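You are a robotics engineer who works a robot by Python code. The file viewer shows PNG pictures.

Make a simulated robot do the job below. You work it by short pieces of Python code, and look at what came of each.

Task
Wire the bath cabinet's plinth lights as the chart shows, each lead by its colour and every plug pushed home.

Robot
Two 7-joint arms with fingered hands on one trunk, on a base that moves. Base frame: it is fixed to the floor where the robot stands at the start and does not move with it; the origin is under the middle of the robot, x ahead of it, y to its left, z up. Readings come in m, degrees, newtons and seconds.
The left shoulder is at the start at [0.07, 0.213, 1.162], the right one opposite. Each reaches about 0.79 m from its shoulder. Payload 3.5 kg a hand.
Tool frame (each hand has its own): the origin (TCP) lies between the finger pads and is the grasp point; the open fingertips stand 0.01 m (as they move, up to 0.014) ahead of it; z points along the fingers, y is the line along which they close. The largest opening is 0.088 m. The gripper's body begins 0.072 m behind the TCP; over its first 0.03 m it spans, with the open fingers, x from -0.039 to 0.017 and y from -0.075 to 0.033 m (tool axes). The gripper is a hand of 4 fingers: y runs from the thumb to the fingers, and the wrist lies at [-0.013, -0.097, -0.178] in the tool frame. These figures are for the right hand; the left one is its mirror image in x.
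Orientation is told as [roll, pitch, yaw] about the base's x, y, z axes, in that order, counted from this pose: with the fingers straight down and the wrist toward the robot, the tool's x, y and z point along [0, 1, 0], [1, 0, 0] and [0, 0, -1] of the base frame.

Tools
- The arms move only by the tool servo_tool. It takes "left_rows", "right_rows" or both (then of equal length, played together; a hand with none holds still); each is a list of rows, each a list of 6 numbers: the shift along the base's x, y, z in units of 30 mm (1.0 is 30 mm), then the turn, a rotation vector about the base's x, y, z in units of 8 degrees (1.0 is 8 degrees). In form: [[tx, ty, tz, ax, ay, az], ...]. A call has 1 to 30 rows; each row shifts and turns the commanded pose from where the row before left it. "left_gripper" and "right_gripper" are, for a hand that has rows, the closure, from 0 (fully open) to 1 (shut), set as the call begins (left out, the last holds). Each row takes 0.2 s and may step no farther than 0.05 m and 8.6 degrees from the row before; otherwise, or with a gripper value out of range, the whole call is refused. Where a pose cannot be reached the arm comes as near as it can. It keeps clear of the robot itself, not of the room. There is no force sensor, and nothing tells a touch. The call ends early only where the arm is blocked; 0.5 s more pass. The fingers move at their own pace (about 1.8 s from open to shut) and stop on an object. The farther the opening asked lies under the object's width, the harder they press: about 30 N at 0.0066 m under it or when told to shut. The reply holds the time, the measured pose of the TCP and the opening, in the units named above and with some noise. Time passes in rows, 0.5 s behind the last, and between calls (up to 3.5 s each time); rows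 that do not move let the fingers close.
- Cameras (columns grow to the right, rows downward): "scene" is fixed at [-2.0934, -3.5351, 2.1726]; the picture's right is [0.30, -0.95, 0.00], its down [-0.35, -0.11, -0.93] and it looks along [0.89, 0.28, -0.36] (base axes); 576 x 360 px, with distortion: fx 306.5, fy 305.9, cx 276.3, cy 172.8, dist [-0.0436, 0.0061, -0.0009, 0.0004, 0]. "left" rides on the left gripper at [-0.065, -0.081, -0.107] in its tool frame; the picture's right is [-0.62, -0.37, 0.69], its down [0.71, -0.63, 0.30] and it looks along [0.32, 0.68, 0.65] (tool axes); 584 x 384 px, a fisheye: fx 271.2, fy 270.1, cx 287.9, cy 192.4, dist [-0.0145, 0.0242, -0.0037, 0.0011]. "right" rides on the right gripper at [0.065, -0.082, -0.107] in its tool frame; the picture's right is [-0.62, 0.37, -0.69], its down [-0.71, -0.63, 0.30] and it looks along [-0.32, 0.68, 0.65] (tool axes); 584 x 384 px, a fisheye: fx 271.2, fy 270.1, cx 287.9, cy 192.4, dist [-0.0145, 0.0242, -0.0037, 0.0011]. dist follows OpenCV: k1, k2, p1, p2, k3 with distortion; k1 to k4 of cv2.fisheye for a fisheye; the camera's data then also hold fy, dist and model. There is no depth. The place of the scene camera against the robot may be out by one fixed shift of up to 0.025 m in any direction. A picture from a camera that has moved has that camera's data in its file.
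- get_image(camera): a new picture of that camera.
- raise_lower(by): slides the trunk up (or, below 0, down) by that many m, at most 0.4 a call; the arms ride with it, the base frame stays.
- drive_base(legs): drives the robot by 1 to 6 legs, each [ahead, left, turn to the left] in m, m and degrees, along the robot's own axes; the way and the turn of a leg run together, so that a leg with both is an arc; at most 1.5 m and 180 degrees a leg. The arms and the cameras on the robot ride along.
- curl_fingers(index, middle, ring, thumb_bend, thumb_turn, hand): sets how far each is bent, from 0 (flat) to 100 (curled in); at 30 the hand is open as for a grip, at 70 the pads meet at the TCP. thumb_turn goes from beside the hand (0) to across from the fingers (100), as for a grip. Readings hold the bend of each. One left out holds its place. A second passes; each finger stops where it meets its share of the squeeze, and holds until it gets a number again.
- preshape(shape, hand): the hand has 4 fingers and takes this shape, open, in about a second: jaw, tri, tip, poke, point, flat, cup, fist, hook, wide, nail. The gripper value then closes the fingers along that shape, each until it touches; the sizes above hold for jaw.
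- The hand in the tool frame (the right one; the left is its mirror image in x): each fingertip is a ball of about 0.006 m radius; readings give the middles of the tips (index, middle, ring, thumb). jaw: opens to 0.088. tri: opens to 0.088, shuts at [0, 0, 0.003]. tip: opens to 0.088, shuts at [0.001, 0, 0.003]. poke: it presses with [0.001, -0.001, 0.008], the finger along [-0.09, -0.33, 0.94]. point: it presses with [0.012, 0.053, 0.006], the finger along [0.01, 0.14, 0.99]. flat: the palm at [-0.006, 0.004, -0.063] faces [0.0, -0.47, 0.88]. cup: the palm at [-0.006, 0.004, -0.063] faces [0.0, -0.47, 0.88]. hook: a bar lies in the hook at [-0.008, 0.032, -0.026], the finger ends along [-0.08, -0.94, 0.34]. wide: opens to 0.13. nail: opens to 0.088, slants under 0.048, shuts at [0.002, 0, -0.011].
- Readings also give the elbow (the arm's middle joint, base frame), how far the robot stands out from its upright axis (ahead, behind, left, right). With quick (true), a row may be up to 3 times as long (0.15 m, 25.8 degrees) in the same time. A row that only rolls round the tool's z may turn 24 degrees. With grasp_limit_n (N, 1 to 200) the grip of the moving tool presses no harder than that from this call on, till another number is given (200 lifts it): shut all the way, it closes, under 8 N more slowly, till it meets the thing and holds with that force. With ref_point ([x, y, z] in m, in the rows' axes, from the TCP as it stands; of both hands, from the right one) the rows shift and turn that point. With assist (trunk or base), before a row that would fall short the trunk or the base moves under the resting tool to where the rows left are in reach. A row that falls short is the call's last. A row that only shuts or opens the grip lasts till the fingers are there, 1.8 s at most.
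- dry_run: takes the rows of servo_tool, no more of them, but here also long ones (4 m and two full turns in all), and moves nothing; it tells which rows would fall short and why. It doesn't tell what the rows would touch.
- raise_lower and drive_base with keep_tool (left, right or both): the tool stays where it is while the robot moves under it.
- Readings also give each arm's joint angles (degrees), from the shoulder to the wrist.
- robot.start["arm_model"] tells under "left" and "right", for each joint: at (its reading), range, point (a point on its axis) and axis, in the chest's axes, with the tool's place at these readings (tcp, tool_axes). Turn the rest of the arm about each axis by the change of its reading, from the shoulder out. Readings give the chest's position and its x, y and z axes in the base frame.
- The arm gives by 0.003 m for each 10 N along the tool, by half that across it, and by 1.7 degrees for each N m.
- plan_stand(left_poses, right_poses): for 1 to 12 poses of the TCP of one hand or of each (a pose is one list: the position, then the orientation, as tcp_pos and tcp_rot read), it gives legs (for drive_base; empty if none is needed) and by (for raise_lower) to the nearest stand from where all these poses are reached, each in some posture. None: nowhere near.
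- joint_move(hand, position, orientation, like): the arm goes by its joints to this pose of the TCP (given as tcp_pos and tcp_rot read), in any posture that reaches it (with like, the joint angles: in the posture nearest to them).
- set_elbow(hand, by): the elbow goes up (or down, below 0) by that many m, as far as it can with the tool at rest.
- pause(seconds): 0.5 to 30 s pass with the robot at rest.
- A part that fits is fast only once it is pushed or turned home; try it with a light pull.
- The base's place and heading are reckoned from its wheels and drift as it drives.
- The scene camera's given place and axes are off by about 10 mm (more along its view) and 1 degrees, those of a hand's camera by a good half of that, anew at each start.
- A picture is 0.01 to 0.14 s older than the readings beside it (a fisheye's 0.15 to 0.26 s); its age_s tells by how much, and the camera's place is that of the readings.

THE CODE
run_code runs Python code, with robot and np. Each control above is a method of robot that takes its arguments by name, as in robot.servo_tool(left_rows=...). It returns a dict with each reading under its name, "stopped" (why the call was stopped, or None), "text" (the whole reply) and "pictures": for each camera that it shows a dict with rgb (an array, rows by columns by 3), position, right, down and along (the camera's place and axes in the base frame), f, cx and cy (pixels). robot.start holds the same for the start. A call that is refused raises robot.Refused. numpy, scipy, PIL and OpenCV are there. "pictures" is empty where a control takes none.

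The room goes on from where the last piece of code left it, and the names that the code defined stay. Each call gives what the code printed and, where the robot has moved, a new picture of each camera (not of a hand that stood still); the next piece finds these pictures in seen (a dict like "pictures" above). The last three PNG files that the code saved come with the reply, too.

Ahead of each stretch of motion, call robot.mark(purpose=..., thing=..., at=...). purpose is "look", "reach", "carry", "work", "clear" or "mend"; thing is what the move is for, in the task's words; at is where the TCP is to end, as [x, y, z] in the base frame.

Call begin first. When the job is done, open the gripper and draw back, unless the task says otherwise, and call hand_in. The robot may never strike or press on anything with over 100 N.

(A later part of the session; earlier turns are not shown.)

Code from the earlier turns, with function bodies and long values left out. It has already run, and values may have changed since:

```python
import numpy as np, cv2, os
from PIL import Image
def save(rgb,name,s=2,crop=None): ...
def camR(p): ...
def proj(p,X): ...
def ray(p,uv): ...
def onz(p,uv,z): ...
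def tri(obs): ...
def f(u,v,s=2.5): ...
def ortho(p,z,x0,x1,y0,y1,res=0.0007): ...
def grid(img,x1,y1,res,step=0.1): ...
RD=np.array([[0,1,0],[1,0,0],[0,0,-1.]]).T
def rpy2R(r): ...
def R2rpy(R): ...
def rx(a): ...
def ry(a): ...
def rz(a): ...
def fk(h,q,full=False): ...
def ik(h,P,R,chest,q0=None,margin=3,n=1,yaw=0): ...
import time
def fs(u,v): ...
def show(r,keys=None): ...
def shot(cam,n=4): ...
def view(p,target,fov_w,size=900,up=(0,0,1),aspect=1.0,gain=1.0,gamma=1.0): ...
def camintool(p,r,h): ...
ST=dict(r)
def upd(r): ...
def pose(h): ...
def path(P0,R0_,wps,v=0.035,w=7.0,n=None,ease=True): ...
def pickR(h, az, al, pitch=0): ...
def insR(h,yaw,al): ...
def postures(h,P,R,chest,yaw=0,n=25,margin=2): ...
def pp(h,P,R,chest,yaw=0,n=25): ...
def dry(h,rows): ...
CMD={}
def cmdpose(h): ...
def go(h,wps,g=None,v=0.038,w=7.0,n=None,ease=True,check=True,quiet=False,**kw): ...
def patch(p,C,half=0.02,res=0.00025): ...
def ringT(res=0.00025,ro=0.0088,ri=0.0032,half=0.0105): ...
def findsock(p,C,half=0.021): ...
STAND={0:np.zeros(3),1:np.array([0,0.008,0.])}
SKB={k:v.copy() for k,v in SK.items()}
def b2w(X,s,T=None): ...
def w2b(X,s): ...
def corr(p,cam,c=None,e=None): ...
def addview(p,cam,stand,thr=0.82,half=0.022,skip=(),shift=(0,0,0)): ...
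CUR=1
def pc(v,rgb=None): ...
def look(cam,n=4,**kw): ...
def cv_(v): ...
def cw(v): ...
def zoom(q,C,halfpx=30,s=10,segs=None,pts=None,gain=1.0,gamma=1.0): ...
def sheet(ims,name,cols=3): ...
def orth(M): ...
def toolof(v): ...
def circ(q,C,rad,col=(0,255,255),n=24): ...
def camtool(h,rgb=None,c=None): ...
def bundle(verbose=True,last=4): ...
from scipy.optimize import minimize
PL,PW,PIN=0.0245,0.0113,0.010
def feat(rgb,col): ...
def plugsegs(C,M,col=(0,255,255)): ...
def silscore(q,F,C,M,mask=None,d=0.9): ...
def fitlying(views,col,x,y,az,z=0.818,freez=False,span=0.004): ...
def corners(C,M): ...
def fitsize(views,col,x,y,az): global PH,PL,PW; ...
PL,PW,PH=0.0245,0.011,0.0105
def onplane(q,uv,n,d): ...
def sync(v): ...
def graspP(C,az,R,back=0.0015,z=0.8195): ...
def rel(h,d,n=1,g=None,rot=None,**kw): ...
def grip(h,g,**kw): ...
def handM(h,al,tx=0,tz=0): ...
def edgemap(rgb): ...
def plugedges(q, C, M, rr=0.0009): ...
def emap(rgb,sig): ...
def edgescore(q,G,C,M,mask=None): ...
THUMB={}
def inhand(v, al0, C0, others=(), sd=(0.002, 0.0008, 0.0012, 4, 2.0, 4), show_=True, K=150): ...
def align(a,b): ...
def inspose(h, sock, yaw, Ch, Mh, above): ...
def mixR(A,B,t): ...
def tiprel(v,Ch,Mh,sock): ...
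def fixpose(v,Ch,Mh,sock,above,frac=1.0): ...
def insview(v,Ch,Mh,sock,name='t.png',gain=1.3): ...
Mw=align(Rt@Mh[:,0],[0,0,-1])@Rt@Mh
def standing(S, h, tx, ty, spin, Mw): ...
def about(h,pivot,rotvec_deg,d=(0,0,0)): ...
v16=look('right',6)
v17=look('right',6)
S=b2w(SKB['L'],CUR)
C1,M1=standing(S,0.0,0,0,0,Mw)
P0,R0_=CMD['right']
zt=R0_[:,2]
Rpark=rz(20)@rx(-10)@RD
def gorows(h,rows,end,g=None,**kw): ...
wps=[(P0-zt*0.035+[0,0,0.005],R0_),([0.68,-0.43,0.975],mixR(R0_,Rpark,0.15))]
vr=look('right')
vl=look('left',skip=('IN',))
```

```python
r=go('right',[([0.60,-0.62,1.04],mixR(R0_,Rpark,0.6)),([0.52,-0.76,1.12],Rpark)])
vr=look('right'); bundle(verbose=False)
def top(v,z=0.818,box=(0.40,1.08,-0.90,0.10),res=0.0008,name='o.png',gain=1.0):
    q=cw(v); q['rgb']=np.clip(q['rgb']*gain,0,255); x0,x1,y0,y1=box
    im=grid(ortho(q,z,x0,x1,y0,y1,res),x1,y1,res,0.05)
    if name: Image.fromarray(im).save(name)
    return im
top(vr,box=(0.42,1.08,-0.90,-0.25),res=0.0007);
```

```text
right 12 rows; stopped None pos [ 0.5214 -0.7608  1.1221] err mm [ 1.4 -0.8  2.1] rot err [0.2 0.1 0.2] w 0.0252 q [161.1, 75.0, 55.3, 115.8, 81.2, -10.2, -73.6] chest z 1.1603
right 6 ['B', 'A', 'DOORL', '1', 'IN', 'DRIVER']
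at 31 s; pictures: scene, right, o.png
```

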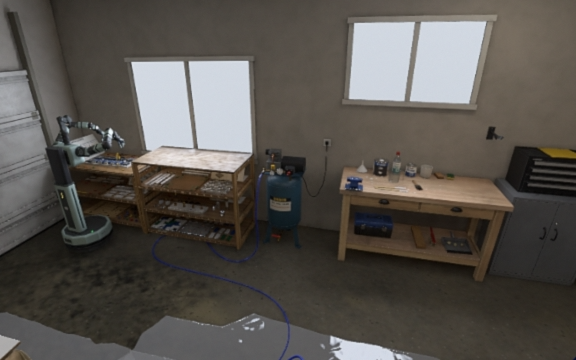

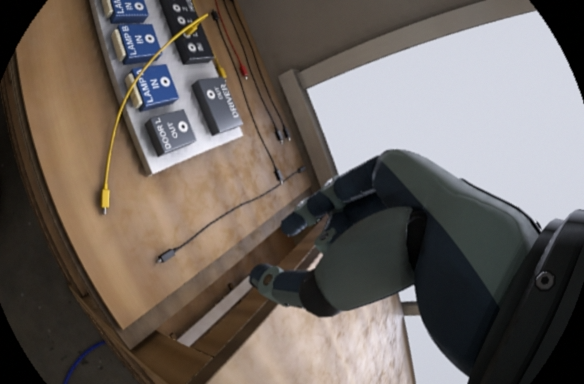

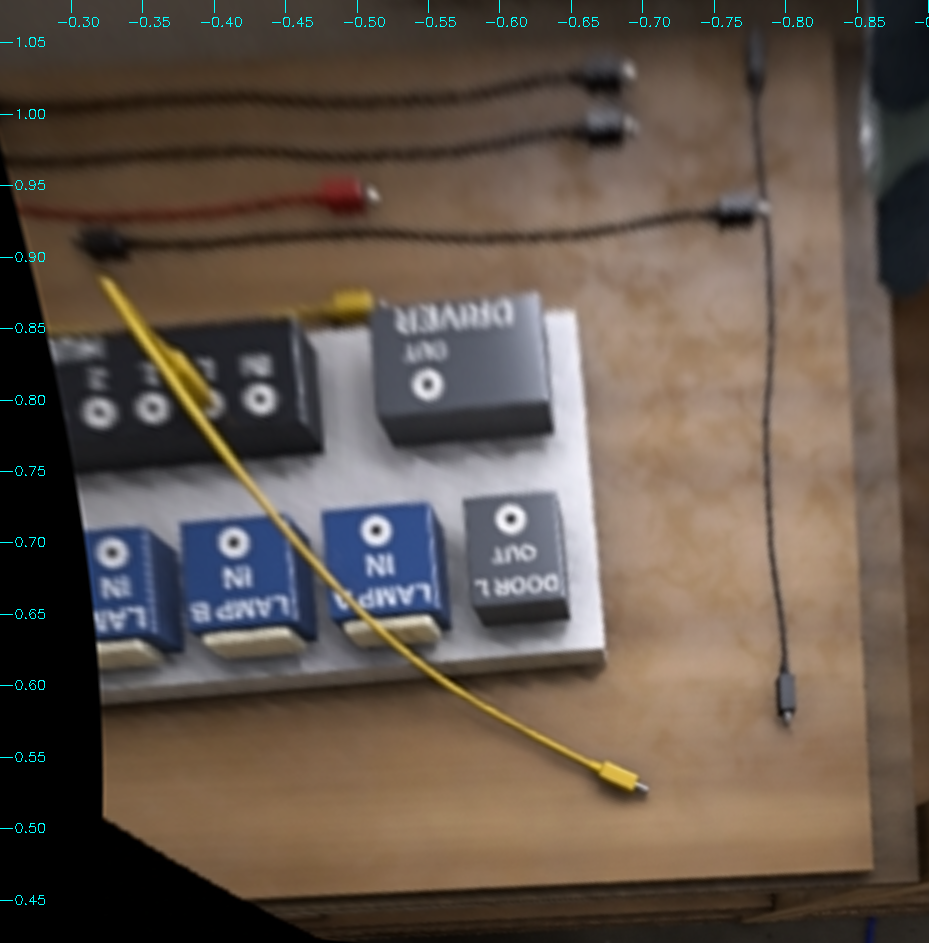

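```python
PL=0.025
def fitlying(views,col,x,y,az,z=0.8178,span=0.005,daz=12,roll=False,name='fit.png',quiet=False):
    qs=[cw(v) for v in views]; Fs=[feat(q['rgb'],col) for q in qs]
    def mk(a): return np.array([a[0]/1000,a[1]/1000,z]),rz(a[2]*3)
    g=np.arange(-span,span+1e-6,0.0015)*1000
    a0=np.array(min(([x*1000+i,y*1000+j,az/3] for i in g for j in g),key=lambda a:-np.mean([silscore(q,F,*mk(a),d=1.6) for q,F in zip(qs,Fs)])))
    Gs=[emap(q['rgb'],0.6) for q in qs]
    cost=lambda a:-sum(edgescore(q,G,*mk(a))+0.12*silscore(q,F,*mk(a)) for q,G,F in zip(qs,Gs,Fs))
    a0=min((a0+[i,j,k] for i in(-1,0,1) for j in(-1,0,1) for k in np.arange(-daz,daz+1,4)/3),key=cost)
    s=minimize(cost,a0,method='Nelder-Mead',options=dict(initial_simplex=np.vstack([a0,a0+0.7*np.eye(3)]),xatol=0.02,fatol=1e-4))
    C,M=mk(s.x); print(col,'centre',C,'az',round(s.x[2]*3,1),'score',round(-s.fun/len(qs),2))
    ims=[]
    for q in qs:
        hp=int(np.clip(0.032/np.linalg.norm(q['position']-C)*271,14,50)); ims.append(zoom(q,C,hp,520//(2*hp),segs=plugsegs(C,M),gain=1.3,gamma=0.75))
    if name: sheet(ims,name)
    return C,s.x[2]*3
Cy,azy=fitlying([vr],'yellow',0.536,-0.683,-112)
def chestat(x,y,z): return np.array([x+0.004,y,z])
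for hd in (-30,):
  for cz in (1.16,1.06):
    c_=chestat(0.14,-0.47,cz); print('heading',hd,'z',cz)
    print(' yellow'); pp('left',Cy,pickR('left',azy,45),c_,hd,12)
    print(' doorL'); pp('left',[0.685,-0.62,0.875],insR('left',-35,43),c_,hd,12)
    print(' red'); pp('left',[0.942,-0.485,0.82],pickR('left',-87,45),c_,hd,12)
    print(' IN'); pp('left',[0.762,-0.463,0.875],insR('left',0,43),c_,hd,12)
print(ST['left_joint angles'])
```

```text
yellow centre [ 0.5356 -0.6821  0.8178] az -110.9 score 1.12
heading -30 z 1.16
 yellow
   [ 12.  32. 138. 117.  16.  46. -79.] [ 0.44 -0.23  0.91]
   [ 39.  44. 102. 117.   2.  45. -60.] [ 0.53 -0.23  0.98]
   [ 54.  45.  83. 117.  -4.  45. -51.] [ 0.56 -0.25  1.02]
   [ 78.  38.  53. 117. -15.  46. -36.] [ 0.6  -0.3   1.09]
   [107. -21.  -7. 116. -44.  60.  21.] [ 0.49 -0.54  1.21]
 doorL
   [  46.   14.  127.   91.   45.  109. -118.] [ 0.53 -0.39  0.97]
   [  52.   20.  111.   94.   10.  107. -139.] [ 0.55 -0.37  0.99]
   [  53.   20.  109.   95.    5.  107. -142.] [ 0.55 -0.37  1.  ]
   [103. -11.  43.  83.  82.  23. -14.] [ 0.52 -0.52  1.21]
   [110. -21.  28.  86.  68.  10.  -6.] [ 0.48 -0.55  1.23]
 red
   [  50.   20. -145.   28.   32.   36. -144.] [ 0.56 -0.33  1.  ]
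   [ 58.  38. 130.  30.  30.  -6. -71.] [ 0.58 -0.29  1.04]
   [ 67.  42.  89.  37.  11. -14. -37.] [ 0.59 -0.27  1.07]
   [ 77.  24. -27.  21. -39.  11.  66.] [ 0.59 -0.33  1.08]
   [ 78.  38.  44.  37. -13. -13.  -0.] [ 0.6  -0.29  1.09]
 IN
   [102.   0.  30.  70.  82.   4.  -9.] [ 0.56 -0.48  1.2 ]
   [108. -21.  -6.  81.  49. -20.  11.] [ 0.49 -0.54  1.22]
heading -30 z 1.06
 yellow
   [ 36.  38. 134. 129.  51.  54. -32.] [ 0.53 -0.26  0.87]
   [ 41.  40. 128. 129.  48.  53. -30.] [ 0.54 -0.25  0.89]
   [ 60.  46. 104. 129.  36.  51. -22.] [ 0.58 -0.25  0.95]
   [109.  32.  43. 130.   4.  48.  -3.] [ 0.6  -0.32  1.12]
   [129. -21.  -3. 129. -42.  52.  26.] [ 0.46 -0.52  1.21]
 doorL
   [120.  -9.  46.  92.  82.  12. -17.] [ 0.5  -0.5   1.19]
   [127. -16.  35.  94.  70.   4. -12.] [ 0.46 -0.52  1.21]
   [130. -21.  30.  96.  63.  -0.  -9.] [ 0.44 -0.53  1.21]
 red
   [ 62.  48. 132.  50.  40.   5. -61.] [ 0.58 -0.24  0.98]
   [ 63.  48. 130.  50.  39.   4. -59.] [ 0.58 -0.24  0.98]
   [ 89.  51.  66.  57.  12.  -9. -22.] [ 0.59 -0.24  1.05]
   [ 92.  51.  60.  57.  10. -10. -18.] [ 0.59 -0.24  1.05]
   [100.  19. -32.  48. -44.  11.  57.] [ 0.6  -0.36  1.09]
 IN
   [118.  -0.  27.  80.  82.  -5. -12.] [ 0.54 -0.47  1.18]
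   [118.  -0.  27.  80.  82.  -5. -12.] [ 0.54 -0.47  1.18]
   [120.  -5.  20.  82.  75. -10.  -9.] [ 0.52 -0.48  1.19]
   [124. -21.  -3.  89.  48. -24.   4.] [ 0.47 -0.53  1.19]
[144.7, 1.6, 50.2, 84.9, 52.0, -20.8, -5.9]
at 31 s; pictures: fit.png
```

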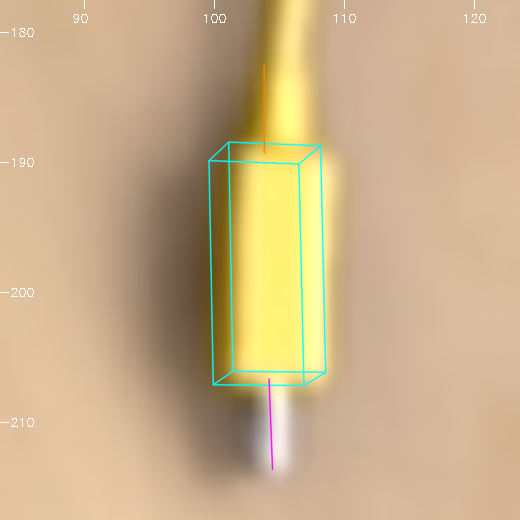

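```python
def base(): return np.array(ST['robot x, y, heading'],float)
def legto(x,y,hd):
    b=base(); th=np.radians(hd-b[2]); d=(rz(-b[2])@np.array([x-b[0],y-b[1],0]))[:2]
    V=np.eye(2) if abs(th)<1e-4 else np.array([[np.sin(th),-(1-np.cos(th))],[1-np.cos(th),np.sin(th)]])/th
    return [*map(float,np.linalg.solve(V,d)),float(hd-b[2])]
def drive(x,y,hd,legs=None,**kw):
    global CUR
    r=upd(robot.drive_base(legs=legs or [legto(x,y,hd)],**kw)); CMD.clear()
    new=max(STAND)+1; STAND[new]=STAND[CUR].copy(); CUR=new
    show(r,['stopped','tcp','robot x','chest position']); return r
robot.mark(purpose='reach',thing='yellow lead, other plug',at=[0.536,-0.682,0.82])
print(legto(0.14,-0.47,-30))
drive(0.14,-0.47,-30)
r=upd(robot.preshape(shape='tip',hand='left'))
vl=look('left',half=0.028,skip=('L',)); bundle(last=1)
save(vl['rgb'],'l.png',2)
```

```text
[0.06883263034184714, -0.06361237467042707, -29.3]
stopped None
left_tcp_pos [0.6462, -0.7186, 1.1355]
left_tcp_rot [0.0, 0.2, -29.1]
right_tcp_pos [0.3425, -0.9931, 1.1218]
right_tcp_rot [-10.0, 0.2, -8.2]
robot x, y, heading [0.146, -0.4632, -29.0]
chest position [0.146, -0.4674, 1.1604]
left 4 ['A', 'DOORL', 'IN', 'DRIVER']
('left', [-3.7, 4.0, 1.2], [-0.18, -0.31, 0.2]) ('right', [1.5, -0.3, 3.9], [0.66, -0.64, -0.17]) sd [[0.4, 0.4, 0.6], [0.3, 0.3, 0.5]]
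stand 2 [-4.13 17.48  0.82] z 0.8578
  left 2 4 rms 0.05 max 0.08 [ 0.  -0.  -0.4] [-0.02  0.04 -0.  ]
at 34 s; pictures: scene, right, left, l.png
```

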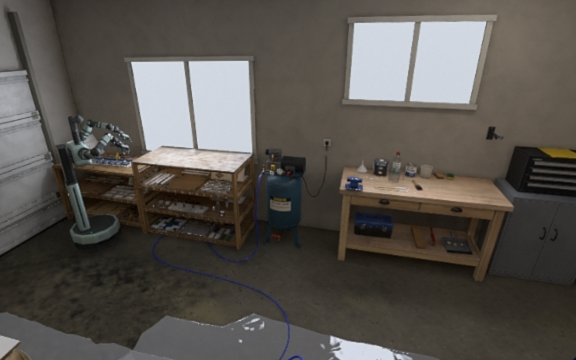

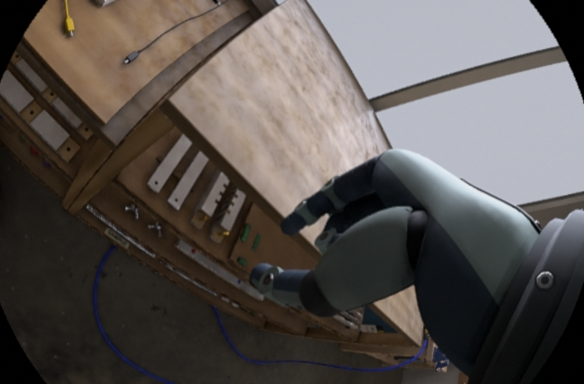

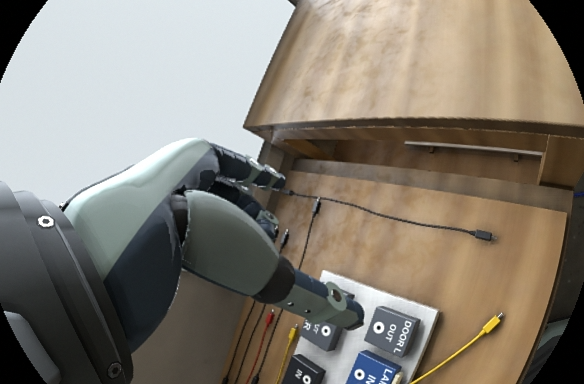

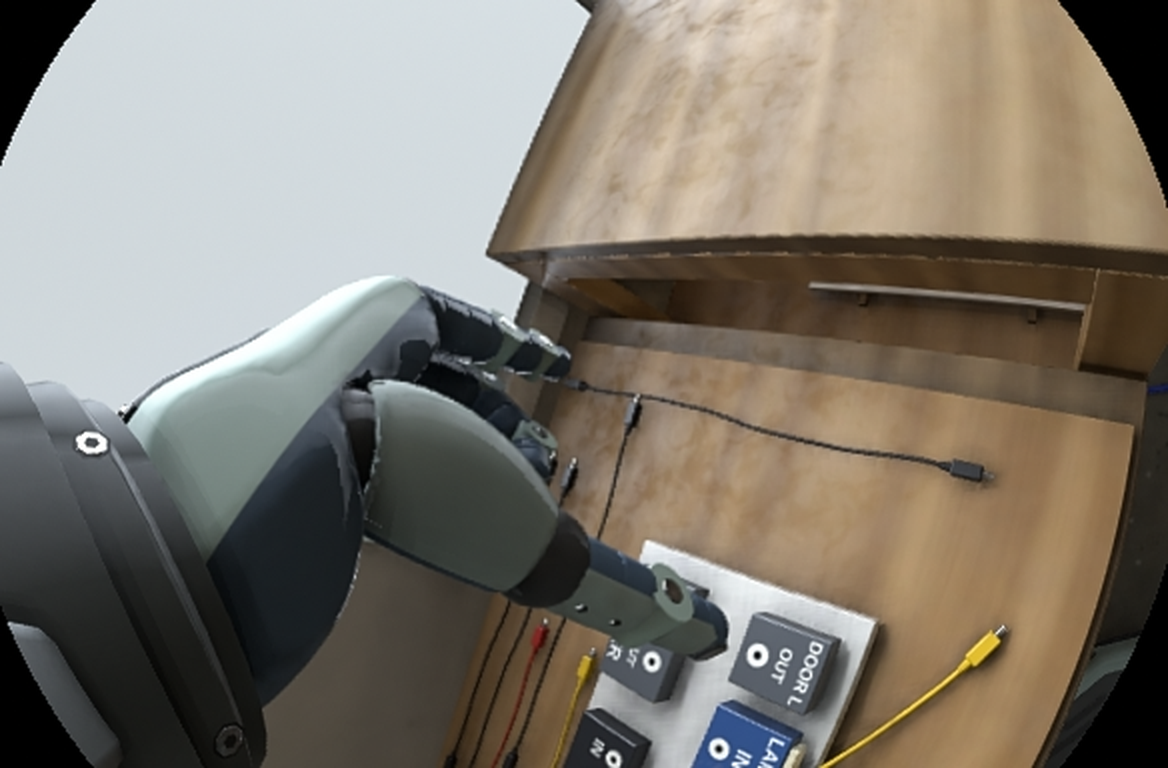

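```python
X=onz(cw(vl),(492,323),0.8178); Cy,azy=fitlying([vl,vr],'yellow',X[0],X[1],-112)
Rg=pickR('left',azy,46); Pg=graspP(Cy,azy,Rg); Ph=Pg-Rg[:,2]*0.06
P0,R0_=cmdpose('left')
r=go('left',[([0.58,-0.655,0.97],mixR(R0_,Rg,0.75)),(Ph,Rg)],g=0.74)
vl1=look('left',skip=('L',)); bundle(last=1)
Cy,azy=fitlying([vl1,vl,vr],'yellow',Cy[0],Cy[1],azy); print(ST['left_fingertips'])
```

```text
yellow centre [ 0.5371 -0.6745  0.8178] az -117.8 score 1.08
left 10 rows; stopped None pos [ 0.5557 -0.6331  0.866 ] err mm [-3.4 -0.3  2.4] rot err [ 0.2 -0.1 -0. ] w 0.0234 q [97.0, 45.8, 38.9, 124.5, -14.6, 32.4, -33.6] chest z 1.1612
left 0 []
('left', [-3.7, 4.0, 1.2], [-0.18, -0.31, 0.2]) ('right', [1.5, -0.3, 3.9], [0.66, -0.64, -0.17]) sd [[0.4, 0.4, 0.6], [0.3, 0.3, 0.5]]
stand 2 [-4.13 17.48  0.82] z 0.8578
  left 2 4 rms 0.05 max 0.08 [ 0.  -0.  -0.4] [-0.02  0.04 -0.  ]
yellow centre [ 0.5368 -0.6766  0.8178] az -108.1 score 1.03
[[0.0004, 0.0171, 0.0032], [0.0068, -0.0034, -0.0404], [0.0209, -0.0059, -0.046], [0.0006, -0.0188, 0.0019]]
at 37 s; pictures: scene, left, fit.png
```

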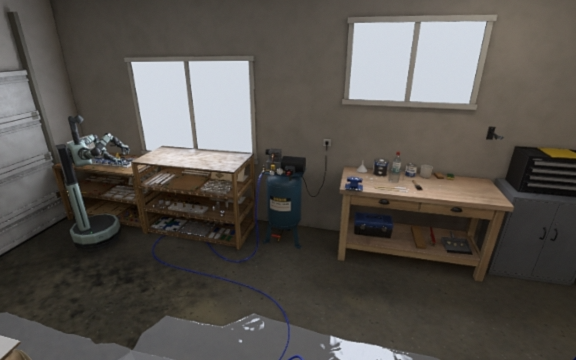

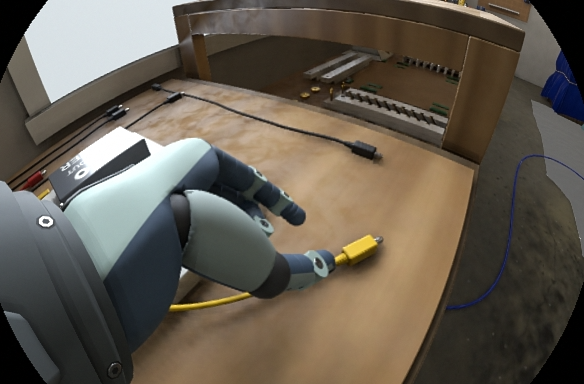

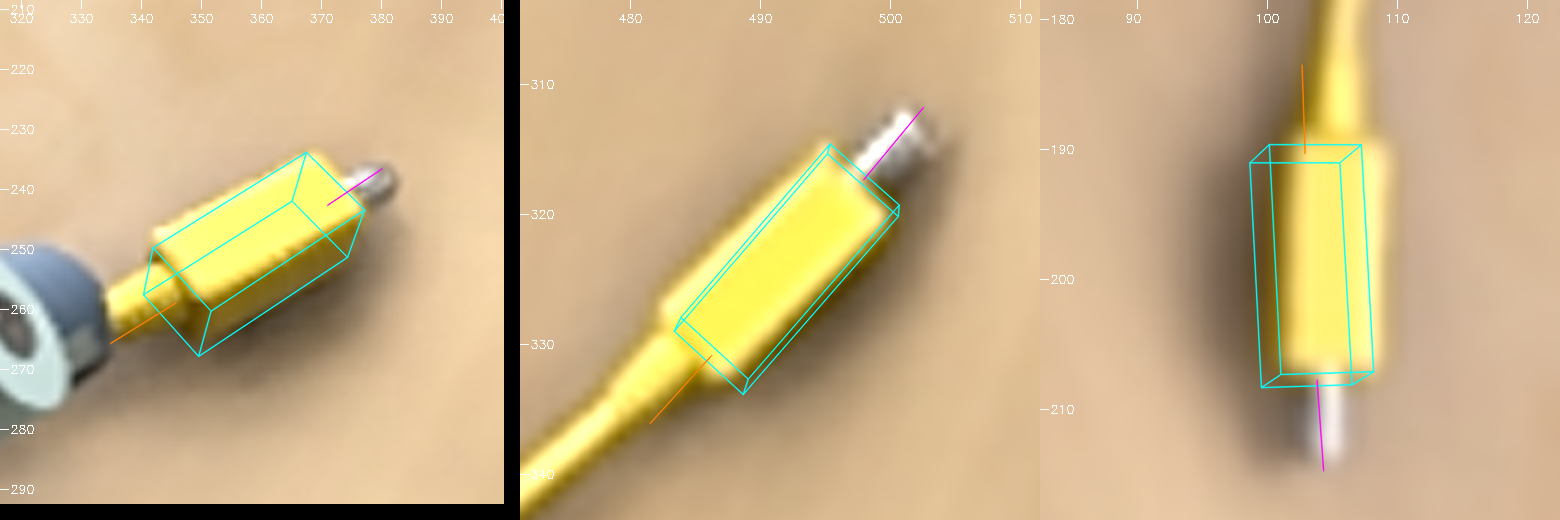

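```python
ZT=0.8125
def fitplug(views,col,x,y,az,span=0.004,daz=10,z0=None,sdz=0.0008,sdp=5,sdr=8,name='fit.png',K=120,pitch0=0,roll0=0):
    qs=[cw(v) for v in views]; Fs=[feat(q['rgb'],col) for q in qs]; nv=len(qs)
    def mk(a):
        M=rz(a[2]*3)@ry(pitch0+a[3]*sdp)@rx(roll0+a[4]*sdr)
        zz=(ZT+np.abs(M[2])@np.array([PL,PW,PH])/2) if z0 is None else z0
        return np.array([a[0]/1000,a[1]/1000,zz+a[5]*sdz]),M
    def sh(i,a):
        if i==0: return qs[0]
        q=dict(qs[i]); q['cx']=q['cx']+a[4+2*i]*0.8; q['cy']=q['cy']+a[5+2*i]*0.8; return q
    n=6+2*(nv-1); g=np.arange(-span,span+1e-6,0.001)*1000
    z=lambda *k: np.r_[k,np.zeros(n-len(k))]
    a0=min((z(x*1000+i,y*1000+j,az/3) for i in g for j in g),key=lambda a:-silscore(qs[0],Fs[0],*mk(a),d=1.6))
    res=[]
    G1=[emap(q['rgb'],1.2) for q in qs]; G2=[emap(q['rgb'],0.55) for q in qs]
    def cost(a,Gs): return -K*sum((1 if i==0 else 0.6)*(edgescore(sh(i,a),Gs[i],*mk(a))+0.08*silscore(sh(i,a),Fs[i],*mk(a))) for i in range(nv))+0.5*a[3:]@a[3:]
    for k in (-daz*0.6,0,daz*0.6):
        a=a0+z(0,0,k/3)
        for Gs in(G1,G2): a=minimize(cost,a,args=(Gs,),method='Powell',options=dict(xtol=0.05,ftol=2e-3,maxfev=260*nv,direc=np.eye(n)*0.4),bounds=[(t-3.5,t+3.5) for t in a]).x if False else minimize(cost,a,args=(Gs,),method='Nelder-Mead',options=dict(initial_simplex=np.vstack([a,a+0.8*np.eye(n)]),xatol=0.05,fatol=0.02,maxfev=250+100*nv,adaptive=True)).x
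        res.append((cost(a,G2),a))
    c,a=min(res,key=lambda t:t[0]); C,M=mk(a)
    print(col,'centre',C,'az %.1f pitch %.1f roll %.1f'%(a[2]*3,pitch0+a[3]*sdp,roll0+a[4]*sdr),'shifts',np.round(a[6:]*0.8,1),'costs',[round(t[0],1) for t in res])
    ims=[]
    for i in range(nv):
        q=sh(i,a); hp=int(np.clip(0.032/np.linalg.norm(q['position']-C)*271,14,50)); ims.append(zoom(q,C,hp,560//(2*hp),segs=plugsegs(C,M),gain=1.0 if col!='black' else 1.4,gamma=0.85 if col!='black' else 0.6))
    if name: sheet(ims,name)
    return C,M
t0=time.time()
Cy,My=fitplug([vl1,vl,vr],'yellow',0.538,-0.676,-115); print(time.time()-t0)
```

```text
yellow centre [ 0.5368 -0.6763  0.8192] az -108.7 pitch 4.8 roll -1.8 shifts [-0.1  0.5  0.6 -0.4] costs [np.float64(-246.4), np.float64(-246.4), np.float64(-250.4)]
10.28647255897522
at 37 s; pictures: fit.png
```

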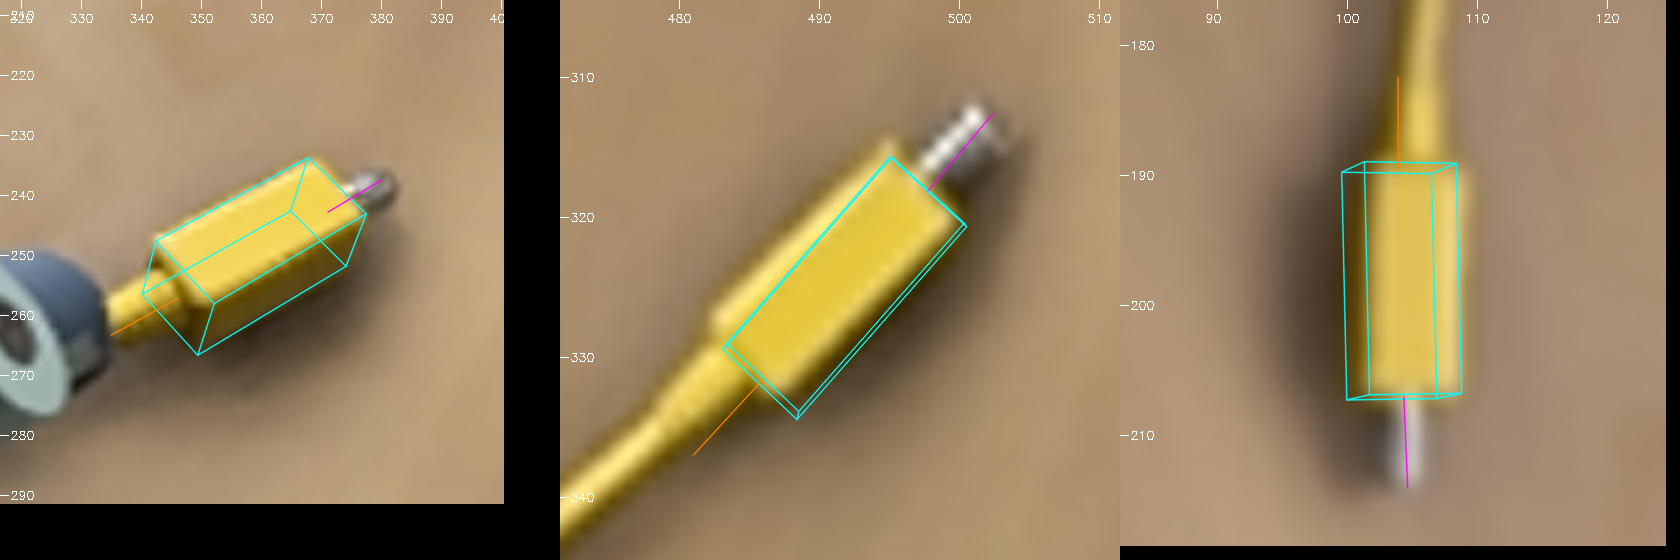

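```python
_pe=plugedges
def plugedges(q,C,M,rr=0.0009,sleeve=True):
    uv,n,W=_pe(q,C,M,rr)
    a=M[:,0]; d=C-a*(PL/2+0.005)-q['position']; d/=np.linalg.norm(d); s=np.cross(a,d); s/=np.linalg.norm(s)
    t=np.array([0.004,0.0065,0.009]); rad=0.0039-0.0012*t/0.01
    X=np.vstack([C-a*(PL/2+t[:,None])+sg*s*rad[:,None] for sg in(1,-1)])
    u2=proj(q,X); tv=proj(q,X+a*0.001)-u2; tv/=np.linalg.norm(tv,axis=1)[:,None]
    return np.vstack([uv,u2]),np.vstack([n,np.stack([tv[:,1],-tv[:,0]],1)]),np.r_[W,np.full(6,1.2)]
def emap(rgb,sig):
    a=np.asarray(rgb,np.float32); m=cv2.GaussianBlur(a.mean(-1),(0,0),10)[...,None]
    a=cv2.GaussianBlur(a/(m+30)*0.4,(0,0),sig)
    return cv2.Sobel(a,cv2.CV_32F,1,0,ksize=3)/8,cv2.Sobel(a,cv2.CV_32F,0,1,ksize=3)/8
def edgescore(q,G,C,M,mask=None):
    uv,n,W=plugedges(q,C,M); m=uv.astype(np.float32)[None]
    def smp(I):
        x=np.clip(uv[:,0],0,582.99); y=np.clip(uv[:,1],0,382.99); i=x.astype(int); j=y.astype(int); fx=(x-i)[:,None]; fy=(y-j)[:,None]
        if I.ndim==2: I=I[...,None]
        return (I[j,i]*(1-fx)+I[j,i+1]*fx)*(1-fy)+(I[j+1,i]*(1-fx)+I[j+1,i+1]*fx)*fy
    g=np.linalg.norm(smp(G[0])*n[:,:1]+smp(G[1])*n[:,1:],axis=1); g=g/(g+0.1)*1.4
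    if mask is not None: mm=smp(mask)[:,0]; g=g*(1-mm)+0.25*mm
    return float((g*W).sum()/50)
def fitplug(views,col,x,y,az,span=0.004,daz=10,z0=None,sdz=0.0008,sdp=4,sdr=8,name='fit.png',K=120,pitch0=0,roll0=0):
    qs=[cw(v) for v in views]; Fs=[feat(q['rgb'],col) for q in qs]; nv=len(qs)
    def mk(a):
        M=rz(a[2]*3)@ry(pitch0+a[3]*sdp)@rx(roll0+a[4]*sdr)
        zz=(ZT+np.abs(M[2])@np.array([PL,PW,PH])/2) if z0 is None else z0
        return np.array([a[0]/1000,a[1]/1000,zz+a[5]*sdz]),M
    def sh(i,a):
        if i==0: return qs[0]
        q=dict(qs[i]); q['cx']=q['cx']+a[4+2*i]*0.8; q['cy']=q['cy']+a[5+2*i]*0.8; return q
    n=6+2*(nv-1); g=np.arange(-span,span+1e-6,0.001)*1000
    z=lambda *k: np.r_[k,np.zeros(n-len(k))]
    a0=min((z(x*1000+i,y*1000+j,az/3) for i in g for j in g),key=lambda a:-silscore(qs[0],Fs[0],*mk(a),d=1.6))
    res=[]; G1=[emap(q['rgb'],1.2) for q in qs]; G2=[emap(q['rgb'],0.55) for q in qs]
    def cost(a,Gs): return -K*sum((1 if i==0 else 0.7)*edgescore(sh(i,a),Gs[i],*mk(a)) for i in range(nv))+0.5*a[3:]@a[3:]
    for k in (-daz*0.6,0,daz*0.6):
        a=a0+z(0,0,k/3)
        for Gs in(G1,G2): a=minimize(cost,a,args=(Gs,),method='Nelder-Mead',options=dict(initial_simplex=np.vstack([a,a+0.8*np.eye(n)]),xatol=0.05,fatol=0.02,maxfev=250+150*nv,adaptive=True)).x
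        res.append((cost(a,G2),a))
    c,a=min(res,key=lambda t:t[0]); C,M=mk(a)
    print(col,'centre',C,'az %.1f pitch %.1f roll %.1f'%(a[2]*3,pitch0+a[3]*sdp,roll0+a[4]*sdr),'shifts',np.round(a[6:]*0.8,1),'costs',[(round(float(t[0]),1),round(float(t[1][2]*3))) for t in res])
    ims=[]
    for i in range(nv):
        q=sh(i,a); hp=int(np.clip(0.032/np.linalg.norm(q['position']-C)*271,14,50)); ims.append(zoom(q,C,hp,560//(2*hp),segs=plugsegs(C,M),gain=1.0 if col!='black' else 1.4,gamma=0.85 if col!='black' else 0.6))
    if name: sheet(ims,name)
    return C,M
Cy,My=fitplug([vl1,vl,vr],'yellow',0.538,-0.676,-115)
```

```text
yellow centre [ 0.5372 -0.6769  0.8186] az -113.5 pitch 1.4 roll 1.3 shifts [-0.9 -0.4  1.2 -0.7] costs [(-233.2, -113), (-240.6, -113), (-233.2, -113)]
at 37 s; pictures: fit.png
```

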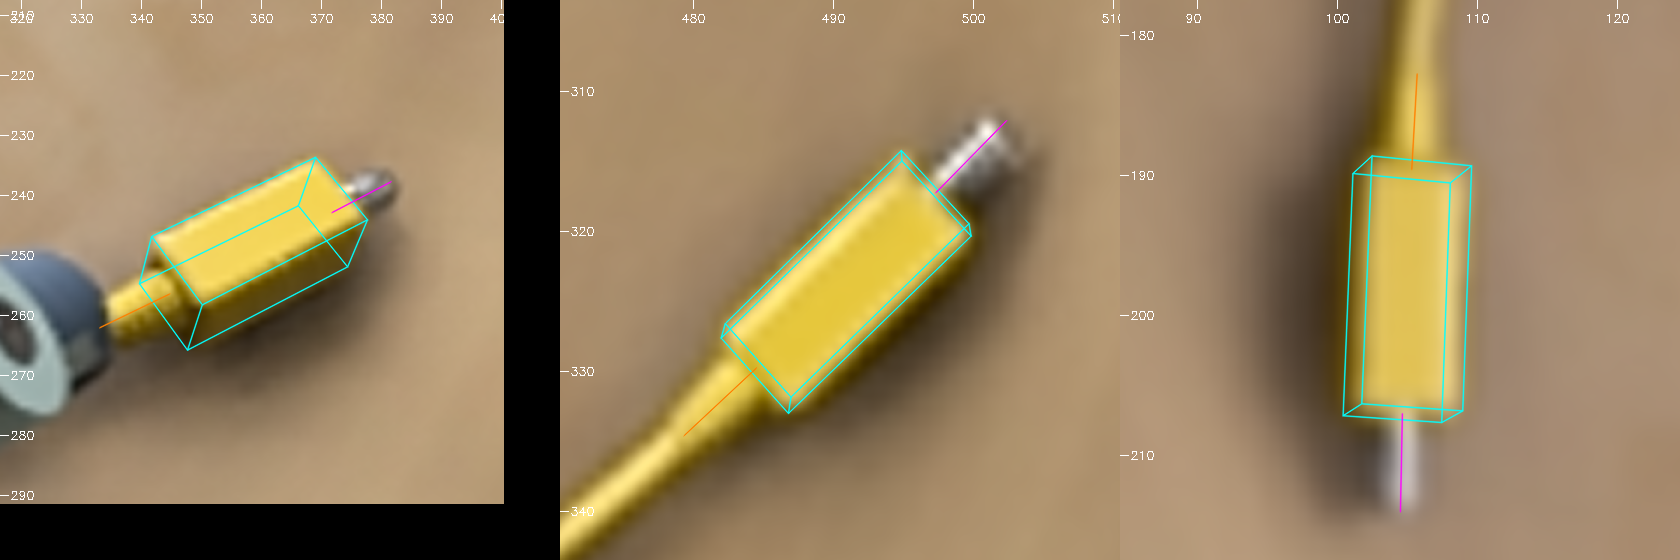

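```python
def azof(M): return np.degrees(np.arctan2(M[1,0],M[0,0]))
def grasppose(h,C,M,al=46,back=0.0015,dz=0.0003,pitch=0):
    az=azof(M); R=pickR(h,az,al,pitch); tipc=np.array([0.0005 if h=='right' else -0.0005,-0.0006,0.003])
    b=C-back*M[:,0]+[0,0,dz]; return b-R@tipc,R
def pickit(v,C,M,al=46,g=0.76,via=0.022,**kw):
    h=v['cam']; sync(v); Pg,Rg=grasppose(h,C,M,al,**kw)
    r=go(h,[(Pg-Rg[:,2]*via*0.6+[0,0,via*0.5],Rg),(Pg,Rg)],g=g,n=5)
    return Pg,Rg
Pg,Rg=pickit(vl1,Cy,My)
v=look('left',skip=('L',)); q=cw(v); Pt,Rt=toolof(v); ft=np.array(ST['left_fingertips'])
qt=camtool('left',v['rgb']); Ci=Rg.T@(Cy-Pg); Mi=Rg.T@My
sheet([zoom(qt,Ci,50,7),zoom(qt,Ci,50,7,segs=plugsegs(Ci,Mi)+circ(qt,ft[0],0.006,(255,0,0))+circ(qt,ft[3],0.006,(255,0,0)))],'t.png'); print(Pt-Pg,ft)
```

```text
left 5 rows; stopped None pos [ 0.5416 -0.6714  0.8222] err mm [2.2 2.  1.5] rot err [-0.1 -0.3  0.4] w 0.0227 q [84.8, 35.5, 43.6, 117.1, -20.7, 42.2, -34.1] chest z 1.1592
left 1 ['DRIVER']
[ 0.0017  0.0006 -0.0004] [[-0.0013  0.0156  0.0031]
 [ 0.0077 -0.0023 -0.039 ]
 [ 0.0209 -0.0059 -0.046 ]
 [-0.0009 -0.0168  0.0025]]
at 38 s; pictures: scene, left, t.png
```

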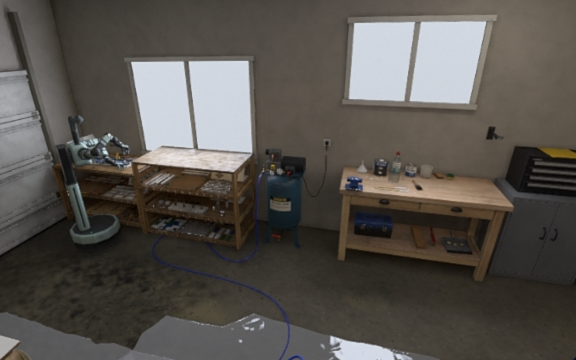

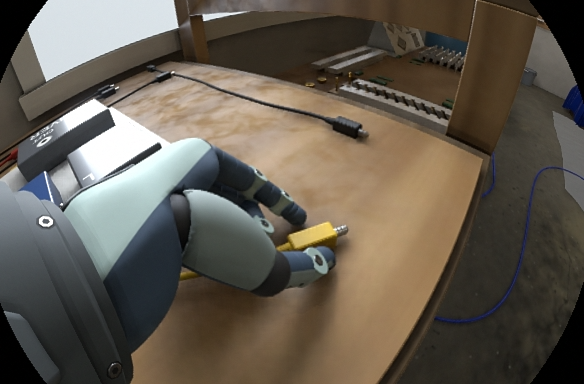

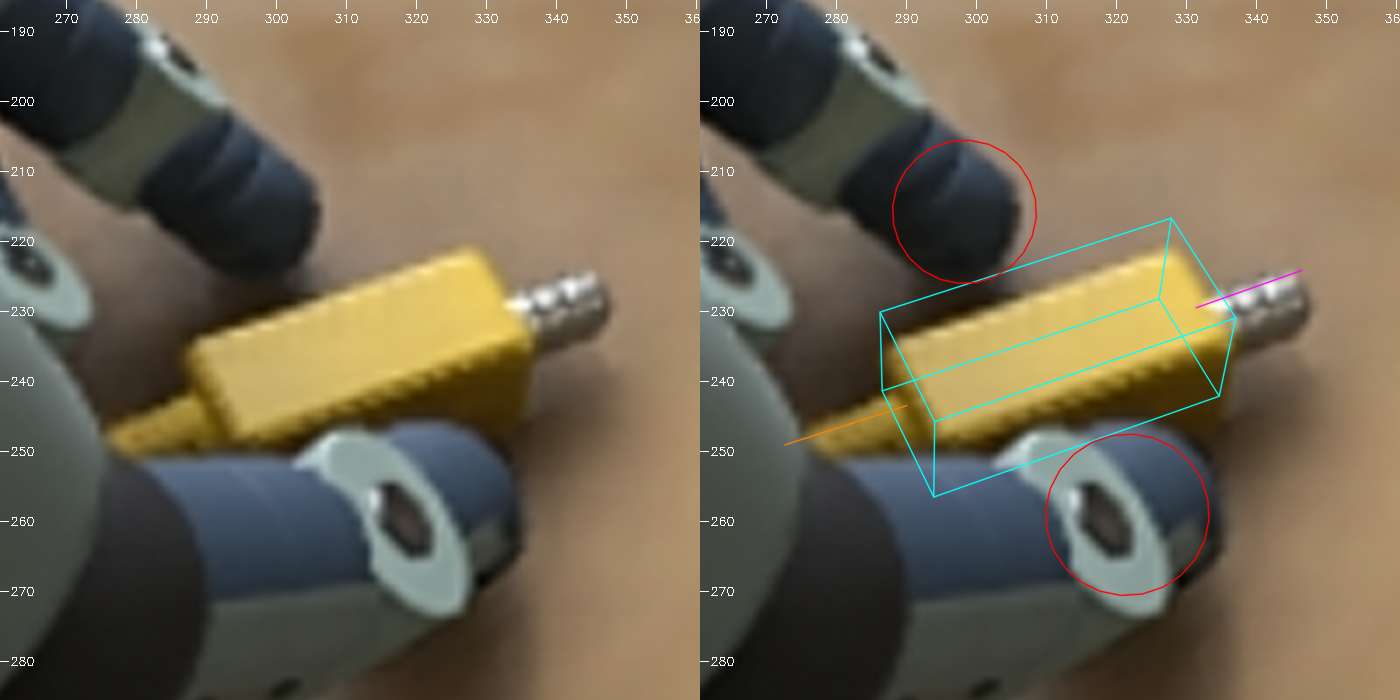

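```python
P0,R0_=CMD['left']; d=-Rg[:,1]*0.0014+[0,0,-0.0012]
rows=[list(map(float,d/0.03))+[0,0,0],[0]*6,[0]*6,[0]*6]
gorows('left',rows,(P0+d,R0_),g=1.0)
vg=look('left',skip=('L',)); print(ST['left_fingertips'])
mk=np.zeros((384,584),np.float32); cv2.fillPoly(mk,[np.array([(333,260),(331,247),(326,241),(319,237),(310,236),(301,236),(296,240),(292,243),(270,243),(270,290),(320,290)],np.int32)],1); THUMB['left']=cv2.GaussianBlur(mk,(0,0),0.7)
def inhand0(v,al,back=0.0015,low=0.0012,**kw):
    h=v['cam']; ft=np.array(v['st'][h+'_fingertips']); mid=(ft[0]+ft[3])/2; M=handM(h,al); dn=M[:,2]*np.sign(M[2,2])
    return inhand(v,al,mid+M[:,0]*back+dn*low,**kw)
Ch,Mh=inhand0(vg,47)
```

```text
left 4 rows; stopped None pos [ 0.5405 -0.6726  0.8213] err [2.4 0.3 1.8] w 0.0055 q [84.4, 35.4, 43.5, 117.2, -22.0, 42.5, -35.0] chest z 1.1591
left 0 []
[[-0.0012, 0.0093, 0.0044], [0.0068, -0.0024, -0.0415], [0.0217, -0.0048, -0.0463], [-0.0017, -0.0104, 0.0021]]
in hand: d(mm) [-0.5  0.7  0.4] alpha,tz,tx [49.8  0.9 -2.6] tip [-0.0161  0.0005  0.0217]
at 39 s; pictures: scene, left, fit.png
```

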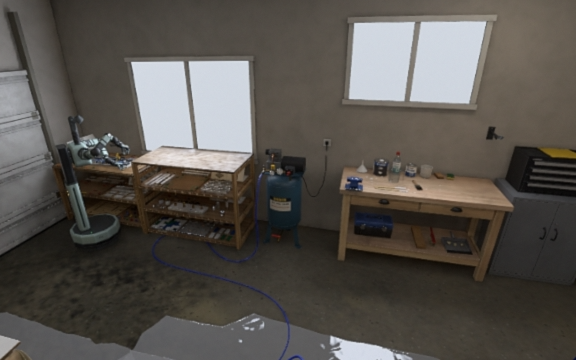

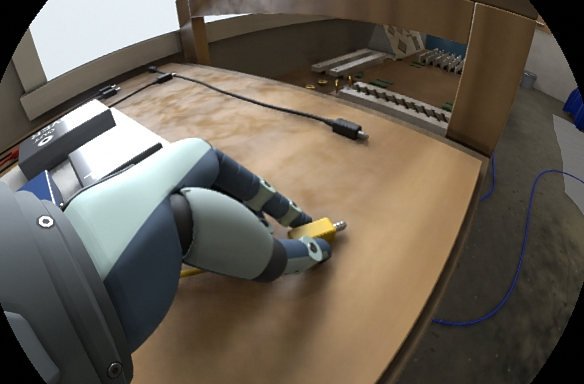

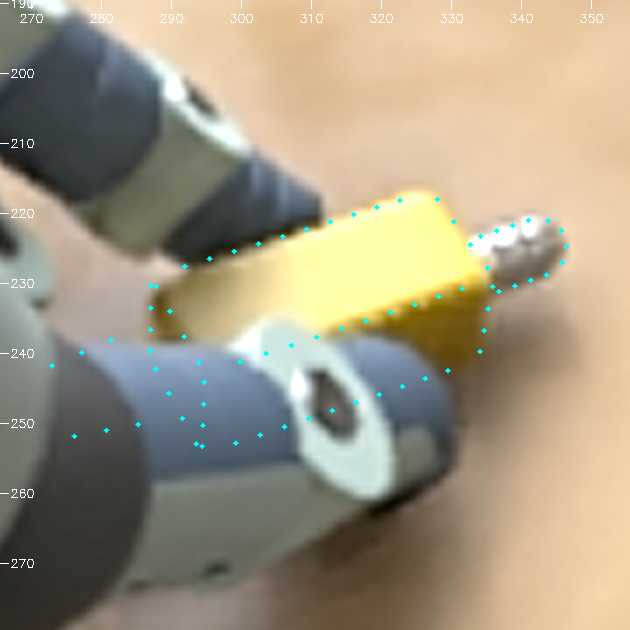

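```python
PLUGGED=['L']
def carry(h,sock,yaw,vias,above=0.008,**kw):
    P0,R0_=cmdpose(h); Ph,Rh=inspose(h,sock,yaw,Ch,Mh,above)
    robot.mark(purpose='carry',thing='plug to socket '+sock,at=list(map(float,Ph)))
    wps=[(np.array(p_,float),mixR(R0_,Rh,t)) for p_,t in vias]+[(Ph+[0,0,0.018],Rh),(Ph,Rh)]
    return go(h,wps,**kw)
def athover(h,sock,al=None,**kw):
    global Ch,Mh
    v=look(h,6,skip=PLUGGED); bundle(last=1)
    al=np.degrees(np.arctan2(Mh[2,0],abs(Mh[0,0]))) if al is None else al
    ft=np.array(v['st'][h+'_fingertips']); print('tips',ft[0],ft[3]); C0=Ch.copy(); C0[1]=(C0[1]+(ft[0,1]+ft[3,1])/2)/2
    Ch,Mh=inhand(v,al-1,C0,sd=(0.0015,0.0007,0.001,5,2.5,8),K=250,**kw); tiprel(v,Ch,Mh,sock); return v
r=carry('left','DOORL',-35,[([0.55,-0.668,0.87],0.15),([0.62,-0.645,0.92],0.7)])
if r: vh=athover('left','DOORL')
```

```text
left 15 rows; stopped None pos [ 0.6884 -0.6071  0.8915] err mm [ 0.4  3.4 -1.2] rot err [-0.1 -0.3 -0.2] w 0.0056 q [112.9, -8.7, 38.9, 93.1, 71.2, 17.6, -9.6] chest z 1.1608
left 3 ['A', 'DOORL', 'IN']
('left', [-3.8, 3.8, 0.9], [-0.19, -0.33, 0.25]) ('right', [1.4, -0.3, 3.8], [0.65, -0.64, -0.16]) sd [[0.4, 0.4, 0.6], [0.3, 0.3, 0.5]]
stand 2 [-5.99 19.04  0.94] z 0.8576
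  left 2 3 rms 0.03 max 0.06 [ 0.3 -0.7  0.8] [ 0.08 -0.03 -0.07]
tips [-0.0012  0.0093  0.0044] [-0.0003 -0.0087  0.0019]
in hand: d(mm) [0.7 0.4 0.2] alpha,tz,tx [44.8 -2.3  3.9] tip [-0.0182 -0.0003  0.0207]
tip - socket (mm) [-0.9 -0.6  6.4] axis [-0.092 -0.037 -0.995]
at 43 s; pictures: scene, left, fit.png
```

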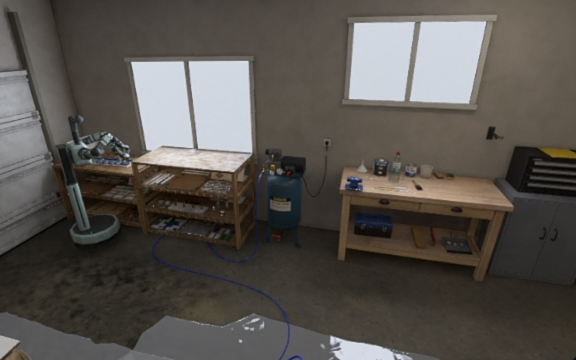

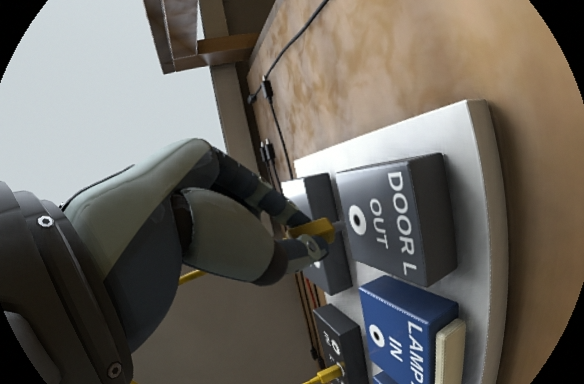

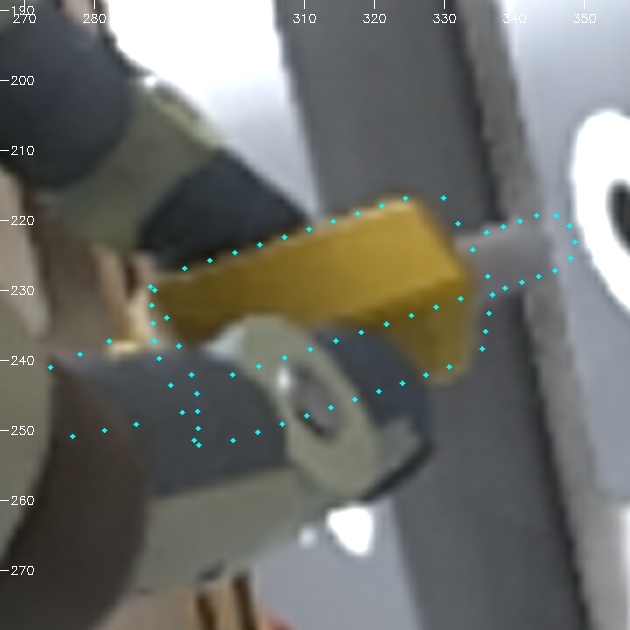

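```python
def inhand(v,al0,C0,col=None,tz0=0,tx0=0,sd=(0.0012,0.0006,0.0008,2.5,1.5,5),K=150,name='fit.png',gain=1.4,wc=0.15,we=1.0):
    h=v['cam']; qt=camtool(h,v['rgb']); M0=handM(h,al0); sd=np.array(sd); m=THUMB[h]
    F=feat(v['rgb'],col) if col and col!='black' else None
    if F is not None:
        a=np.asarray(v['rgb'],np.float32); F=F*np.clip(a.max(-1)/45,0,1)
    def mk(x):
        y=x*sd; return C0+M0@y[:3],handM(h,al0+y[3],tx0+y[5],tz0+y[4])
    best=np.zeros(6)
    for sig in(1.3,0.6):
        G=emap(qt['rgb'],sig)
        def cost(x):
            C,M=mk(x); s=we*edgescore(qt,G,C,M,m)
            if F is not None: s+=wc*silscore(qt,F,C,M,m,d=1.2)
            return -K*s+0.5*x@x
        if sig>1: best=min((np.array([i,0,j,0,0,0.]) for i in np.arange(-2,2.1,.4) for j in np.arange(-2.5,2.6,.5)),key=cost)
        for it in range(2): best=minimize(cost,best,method='Nelder-Mead',options=dict(initial_simplex=np.vstack([best,best+0.6*np.eye(6)]),xatol=0.03,fatol=1e-2,maxfev=500)).x
    C,M=mk(best); ang=best[3:]*sd[3:]+[al0,tz0,tx0]
    print('in hand: d(mm)',np.round(best[:3]*sd[:3]*1000,1),'alpha,tz,tx',np.round(ang,1),'tip',C+M[:,0]*(PL/2+PIN))
    showhand(v,C,M,name,gain); HAND['ang']=ang
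    return C,M
HAND={}
def showhand(v,C,M,name='fit.png',gain=1.4,gamma=0.75):
    q=camtool(v['cam'],v['rgb']); hp=44; s=8; Cc=C+M[:,0]*0.004
    raw=zoom(q,Cc,hp,s,gain=gain,gamma=gamma); im=raw.copy(); uv0=proj(q,Cc); u0,v0=int(round(uv0[0]-hp)),int(round(uv0[1]-hp))
    for p_ in plugedges(q,C,M)[0]: cv2.circle(im,tuple(int(c*16) for c in (p_-[u0,v0]+.5)*s-.5),28,(0,255,255),-1,cv2.LINE_AA,4)
    if name: sheet([raw,im],name)
Cg,Mg=inhand0(vg,47.4,col='yellow',sd=(0.0012,0.0006,0.0008,1.5,1.5,4),name='g.png'); ag=HAND['ang']
C0=Cg.copy()
Ch,Mh=inhand(vh,ag[0],C0,'yellow',ag[1],ag[2],sd=(0.0008,0.0004,0.0005,2,1.0,5),we=0.4); tiprel(vh,Ch,Mh,'DOORL')
```

```text
in hand: d(mm) [-0.5  1.4 -0.3] alpha,tz,tx [48.6 -0.1 -2.2] tip [-0.0159  0.0008  0.0219]
in hand: d(mm) [-0.7 -0.1 -0.5] alpha,tz,tx [46.6  0.6 11. ] tip [-0.0157  0.001   0.0212]
tip - socket (mm) [1.5 0.4 7.6] axis [-0.032 -0.04  -0.999]
at 43 s; pictures: g.png, fit.png
```

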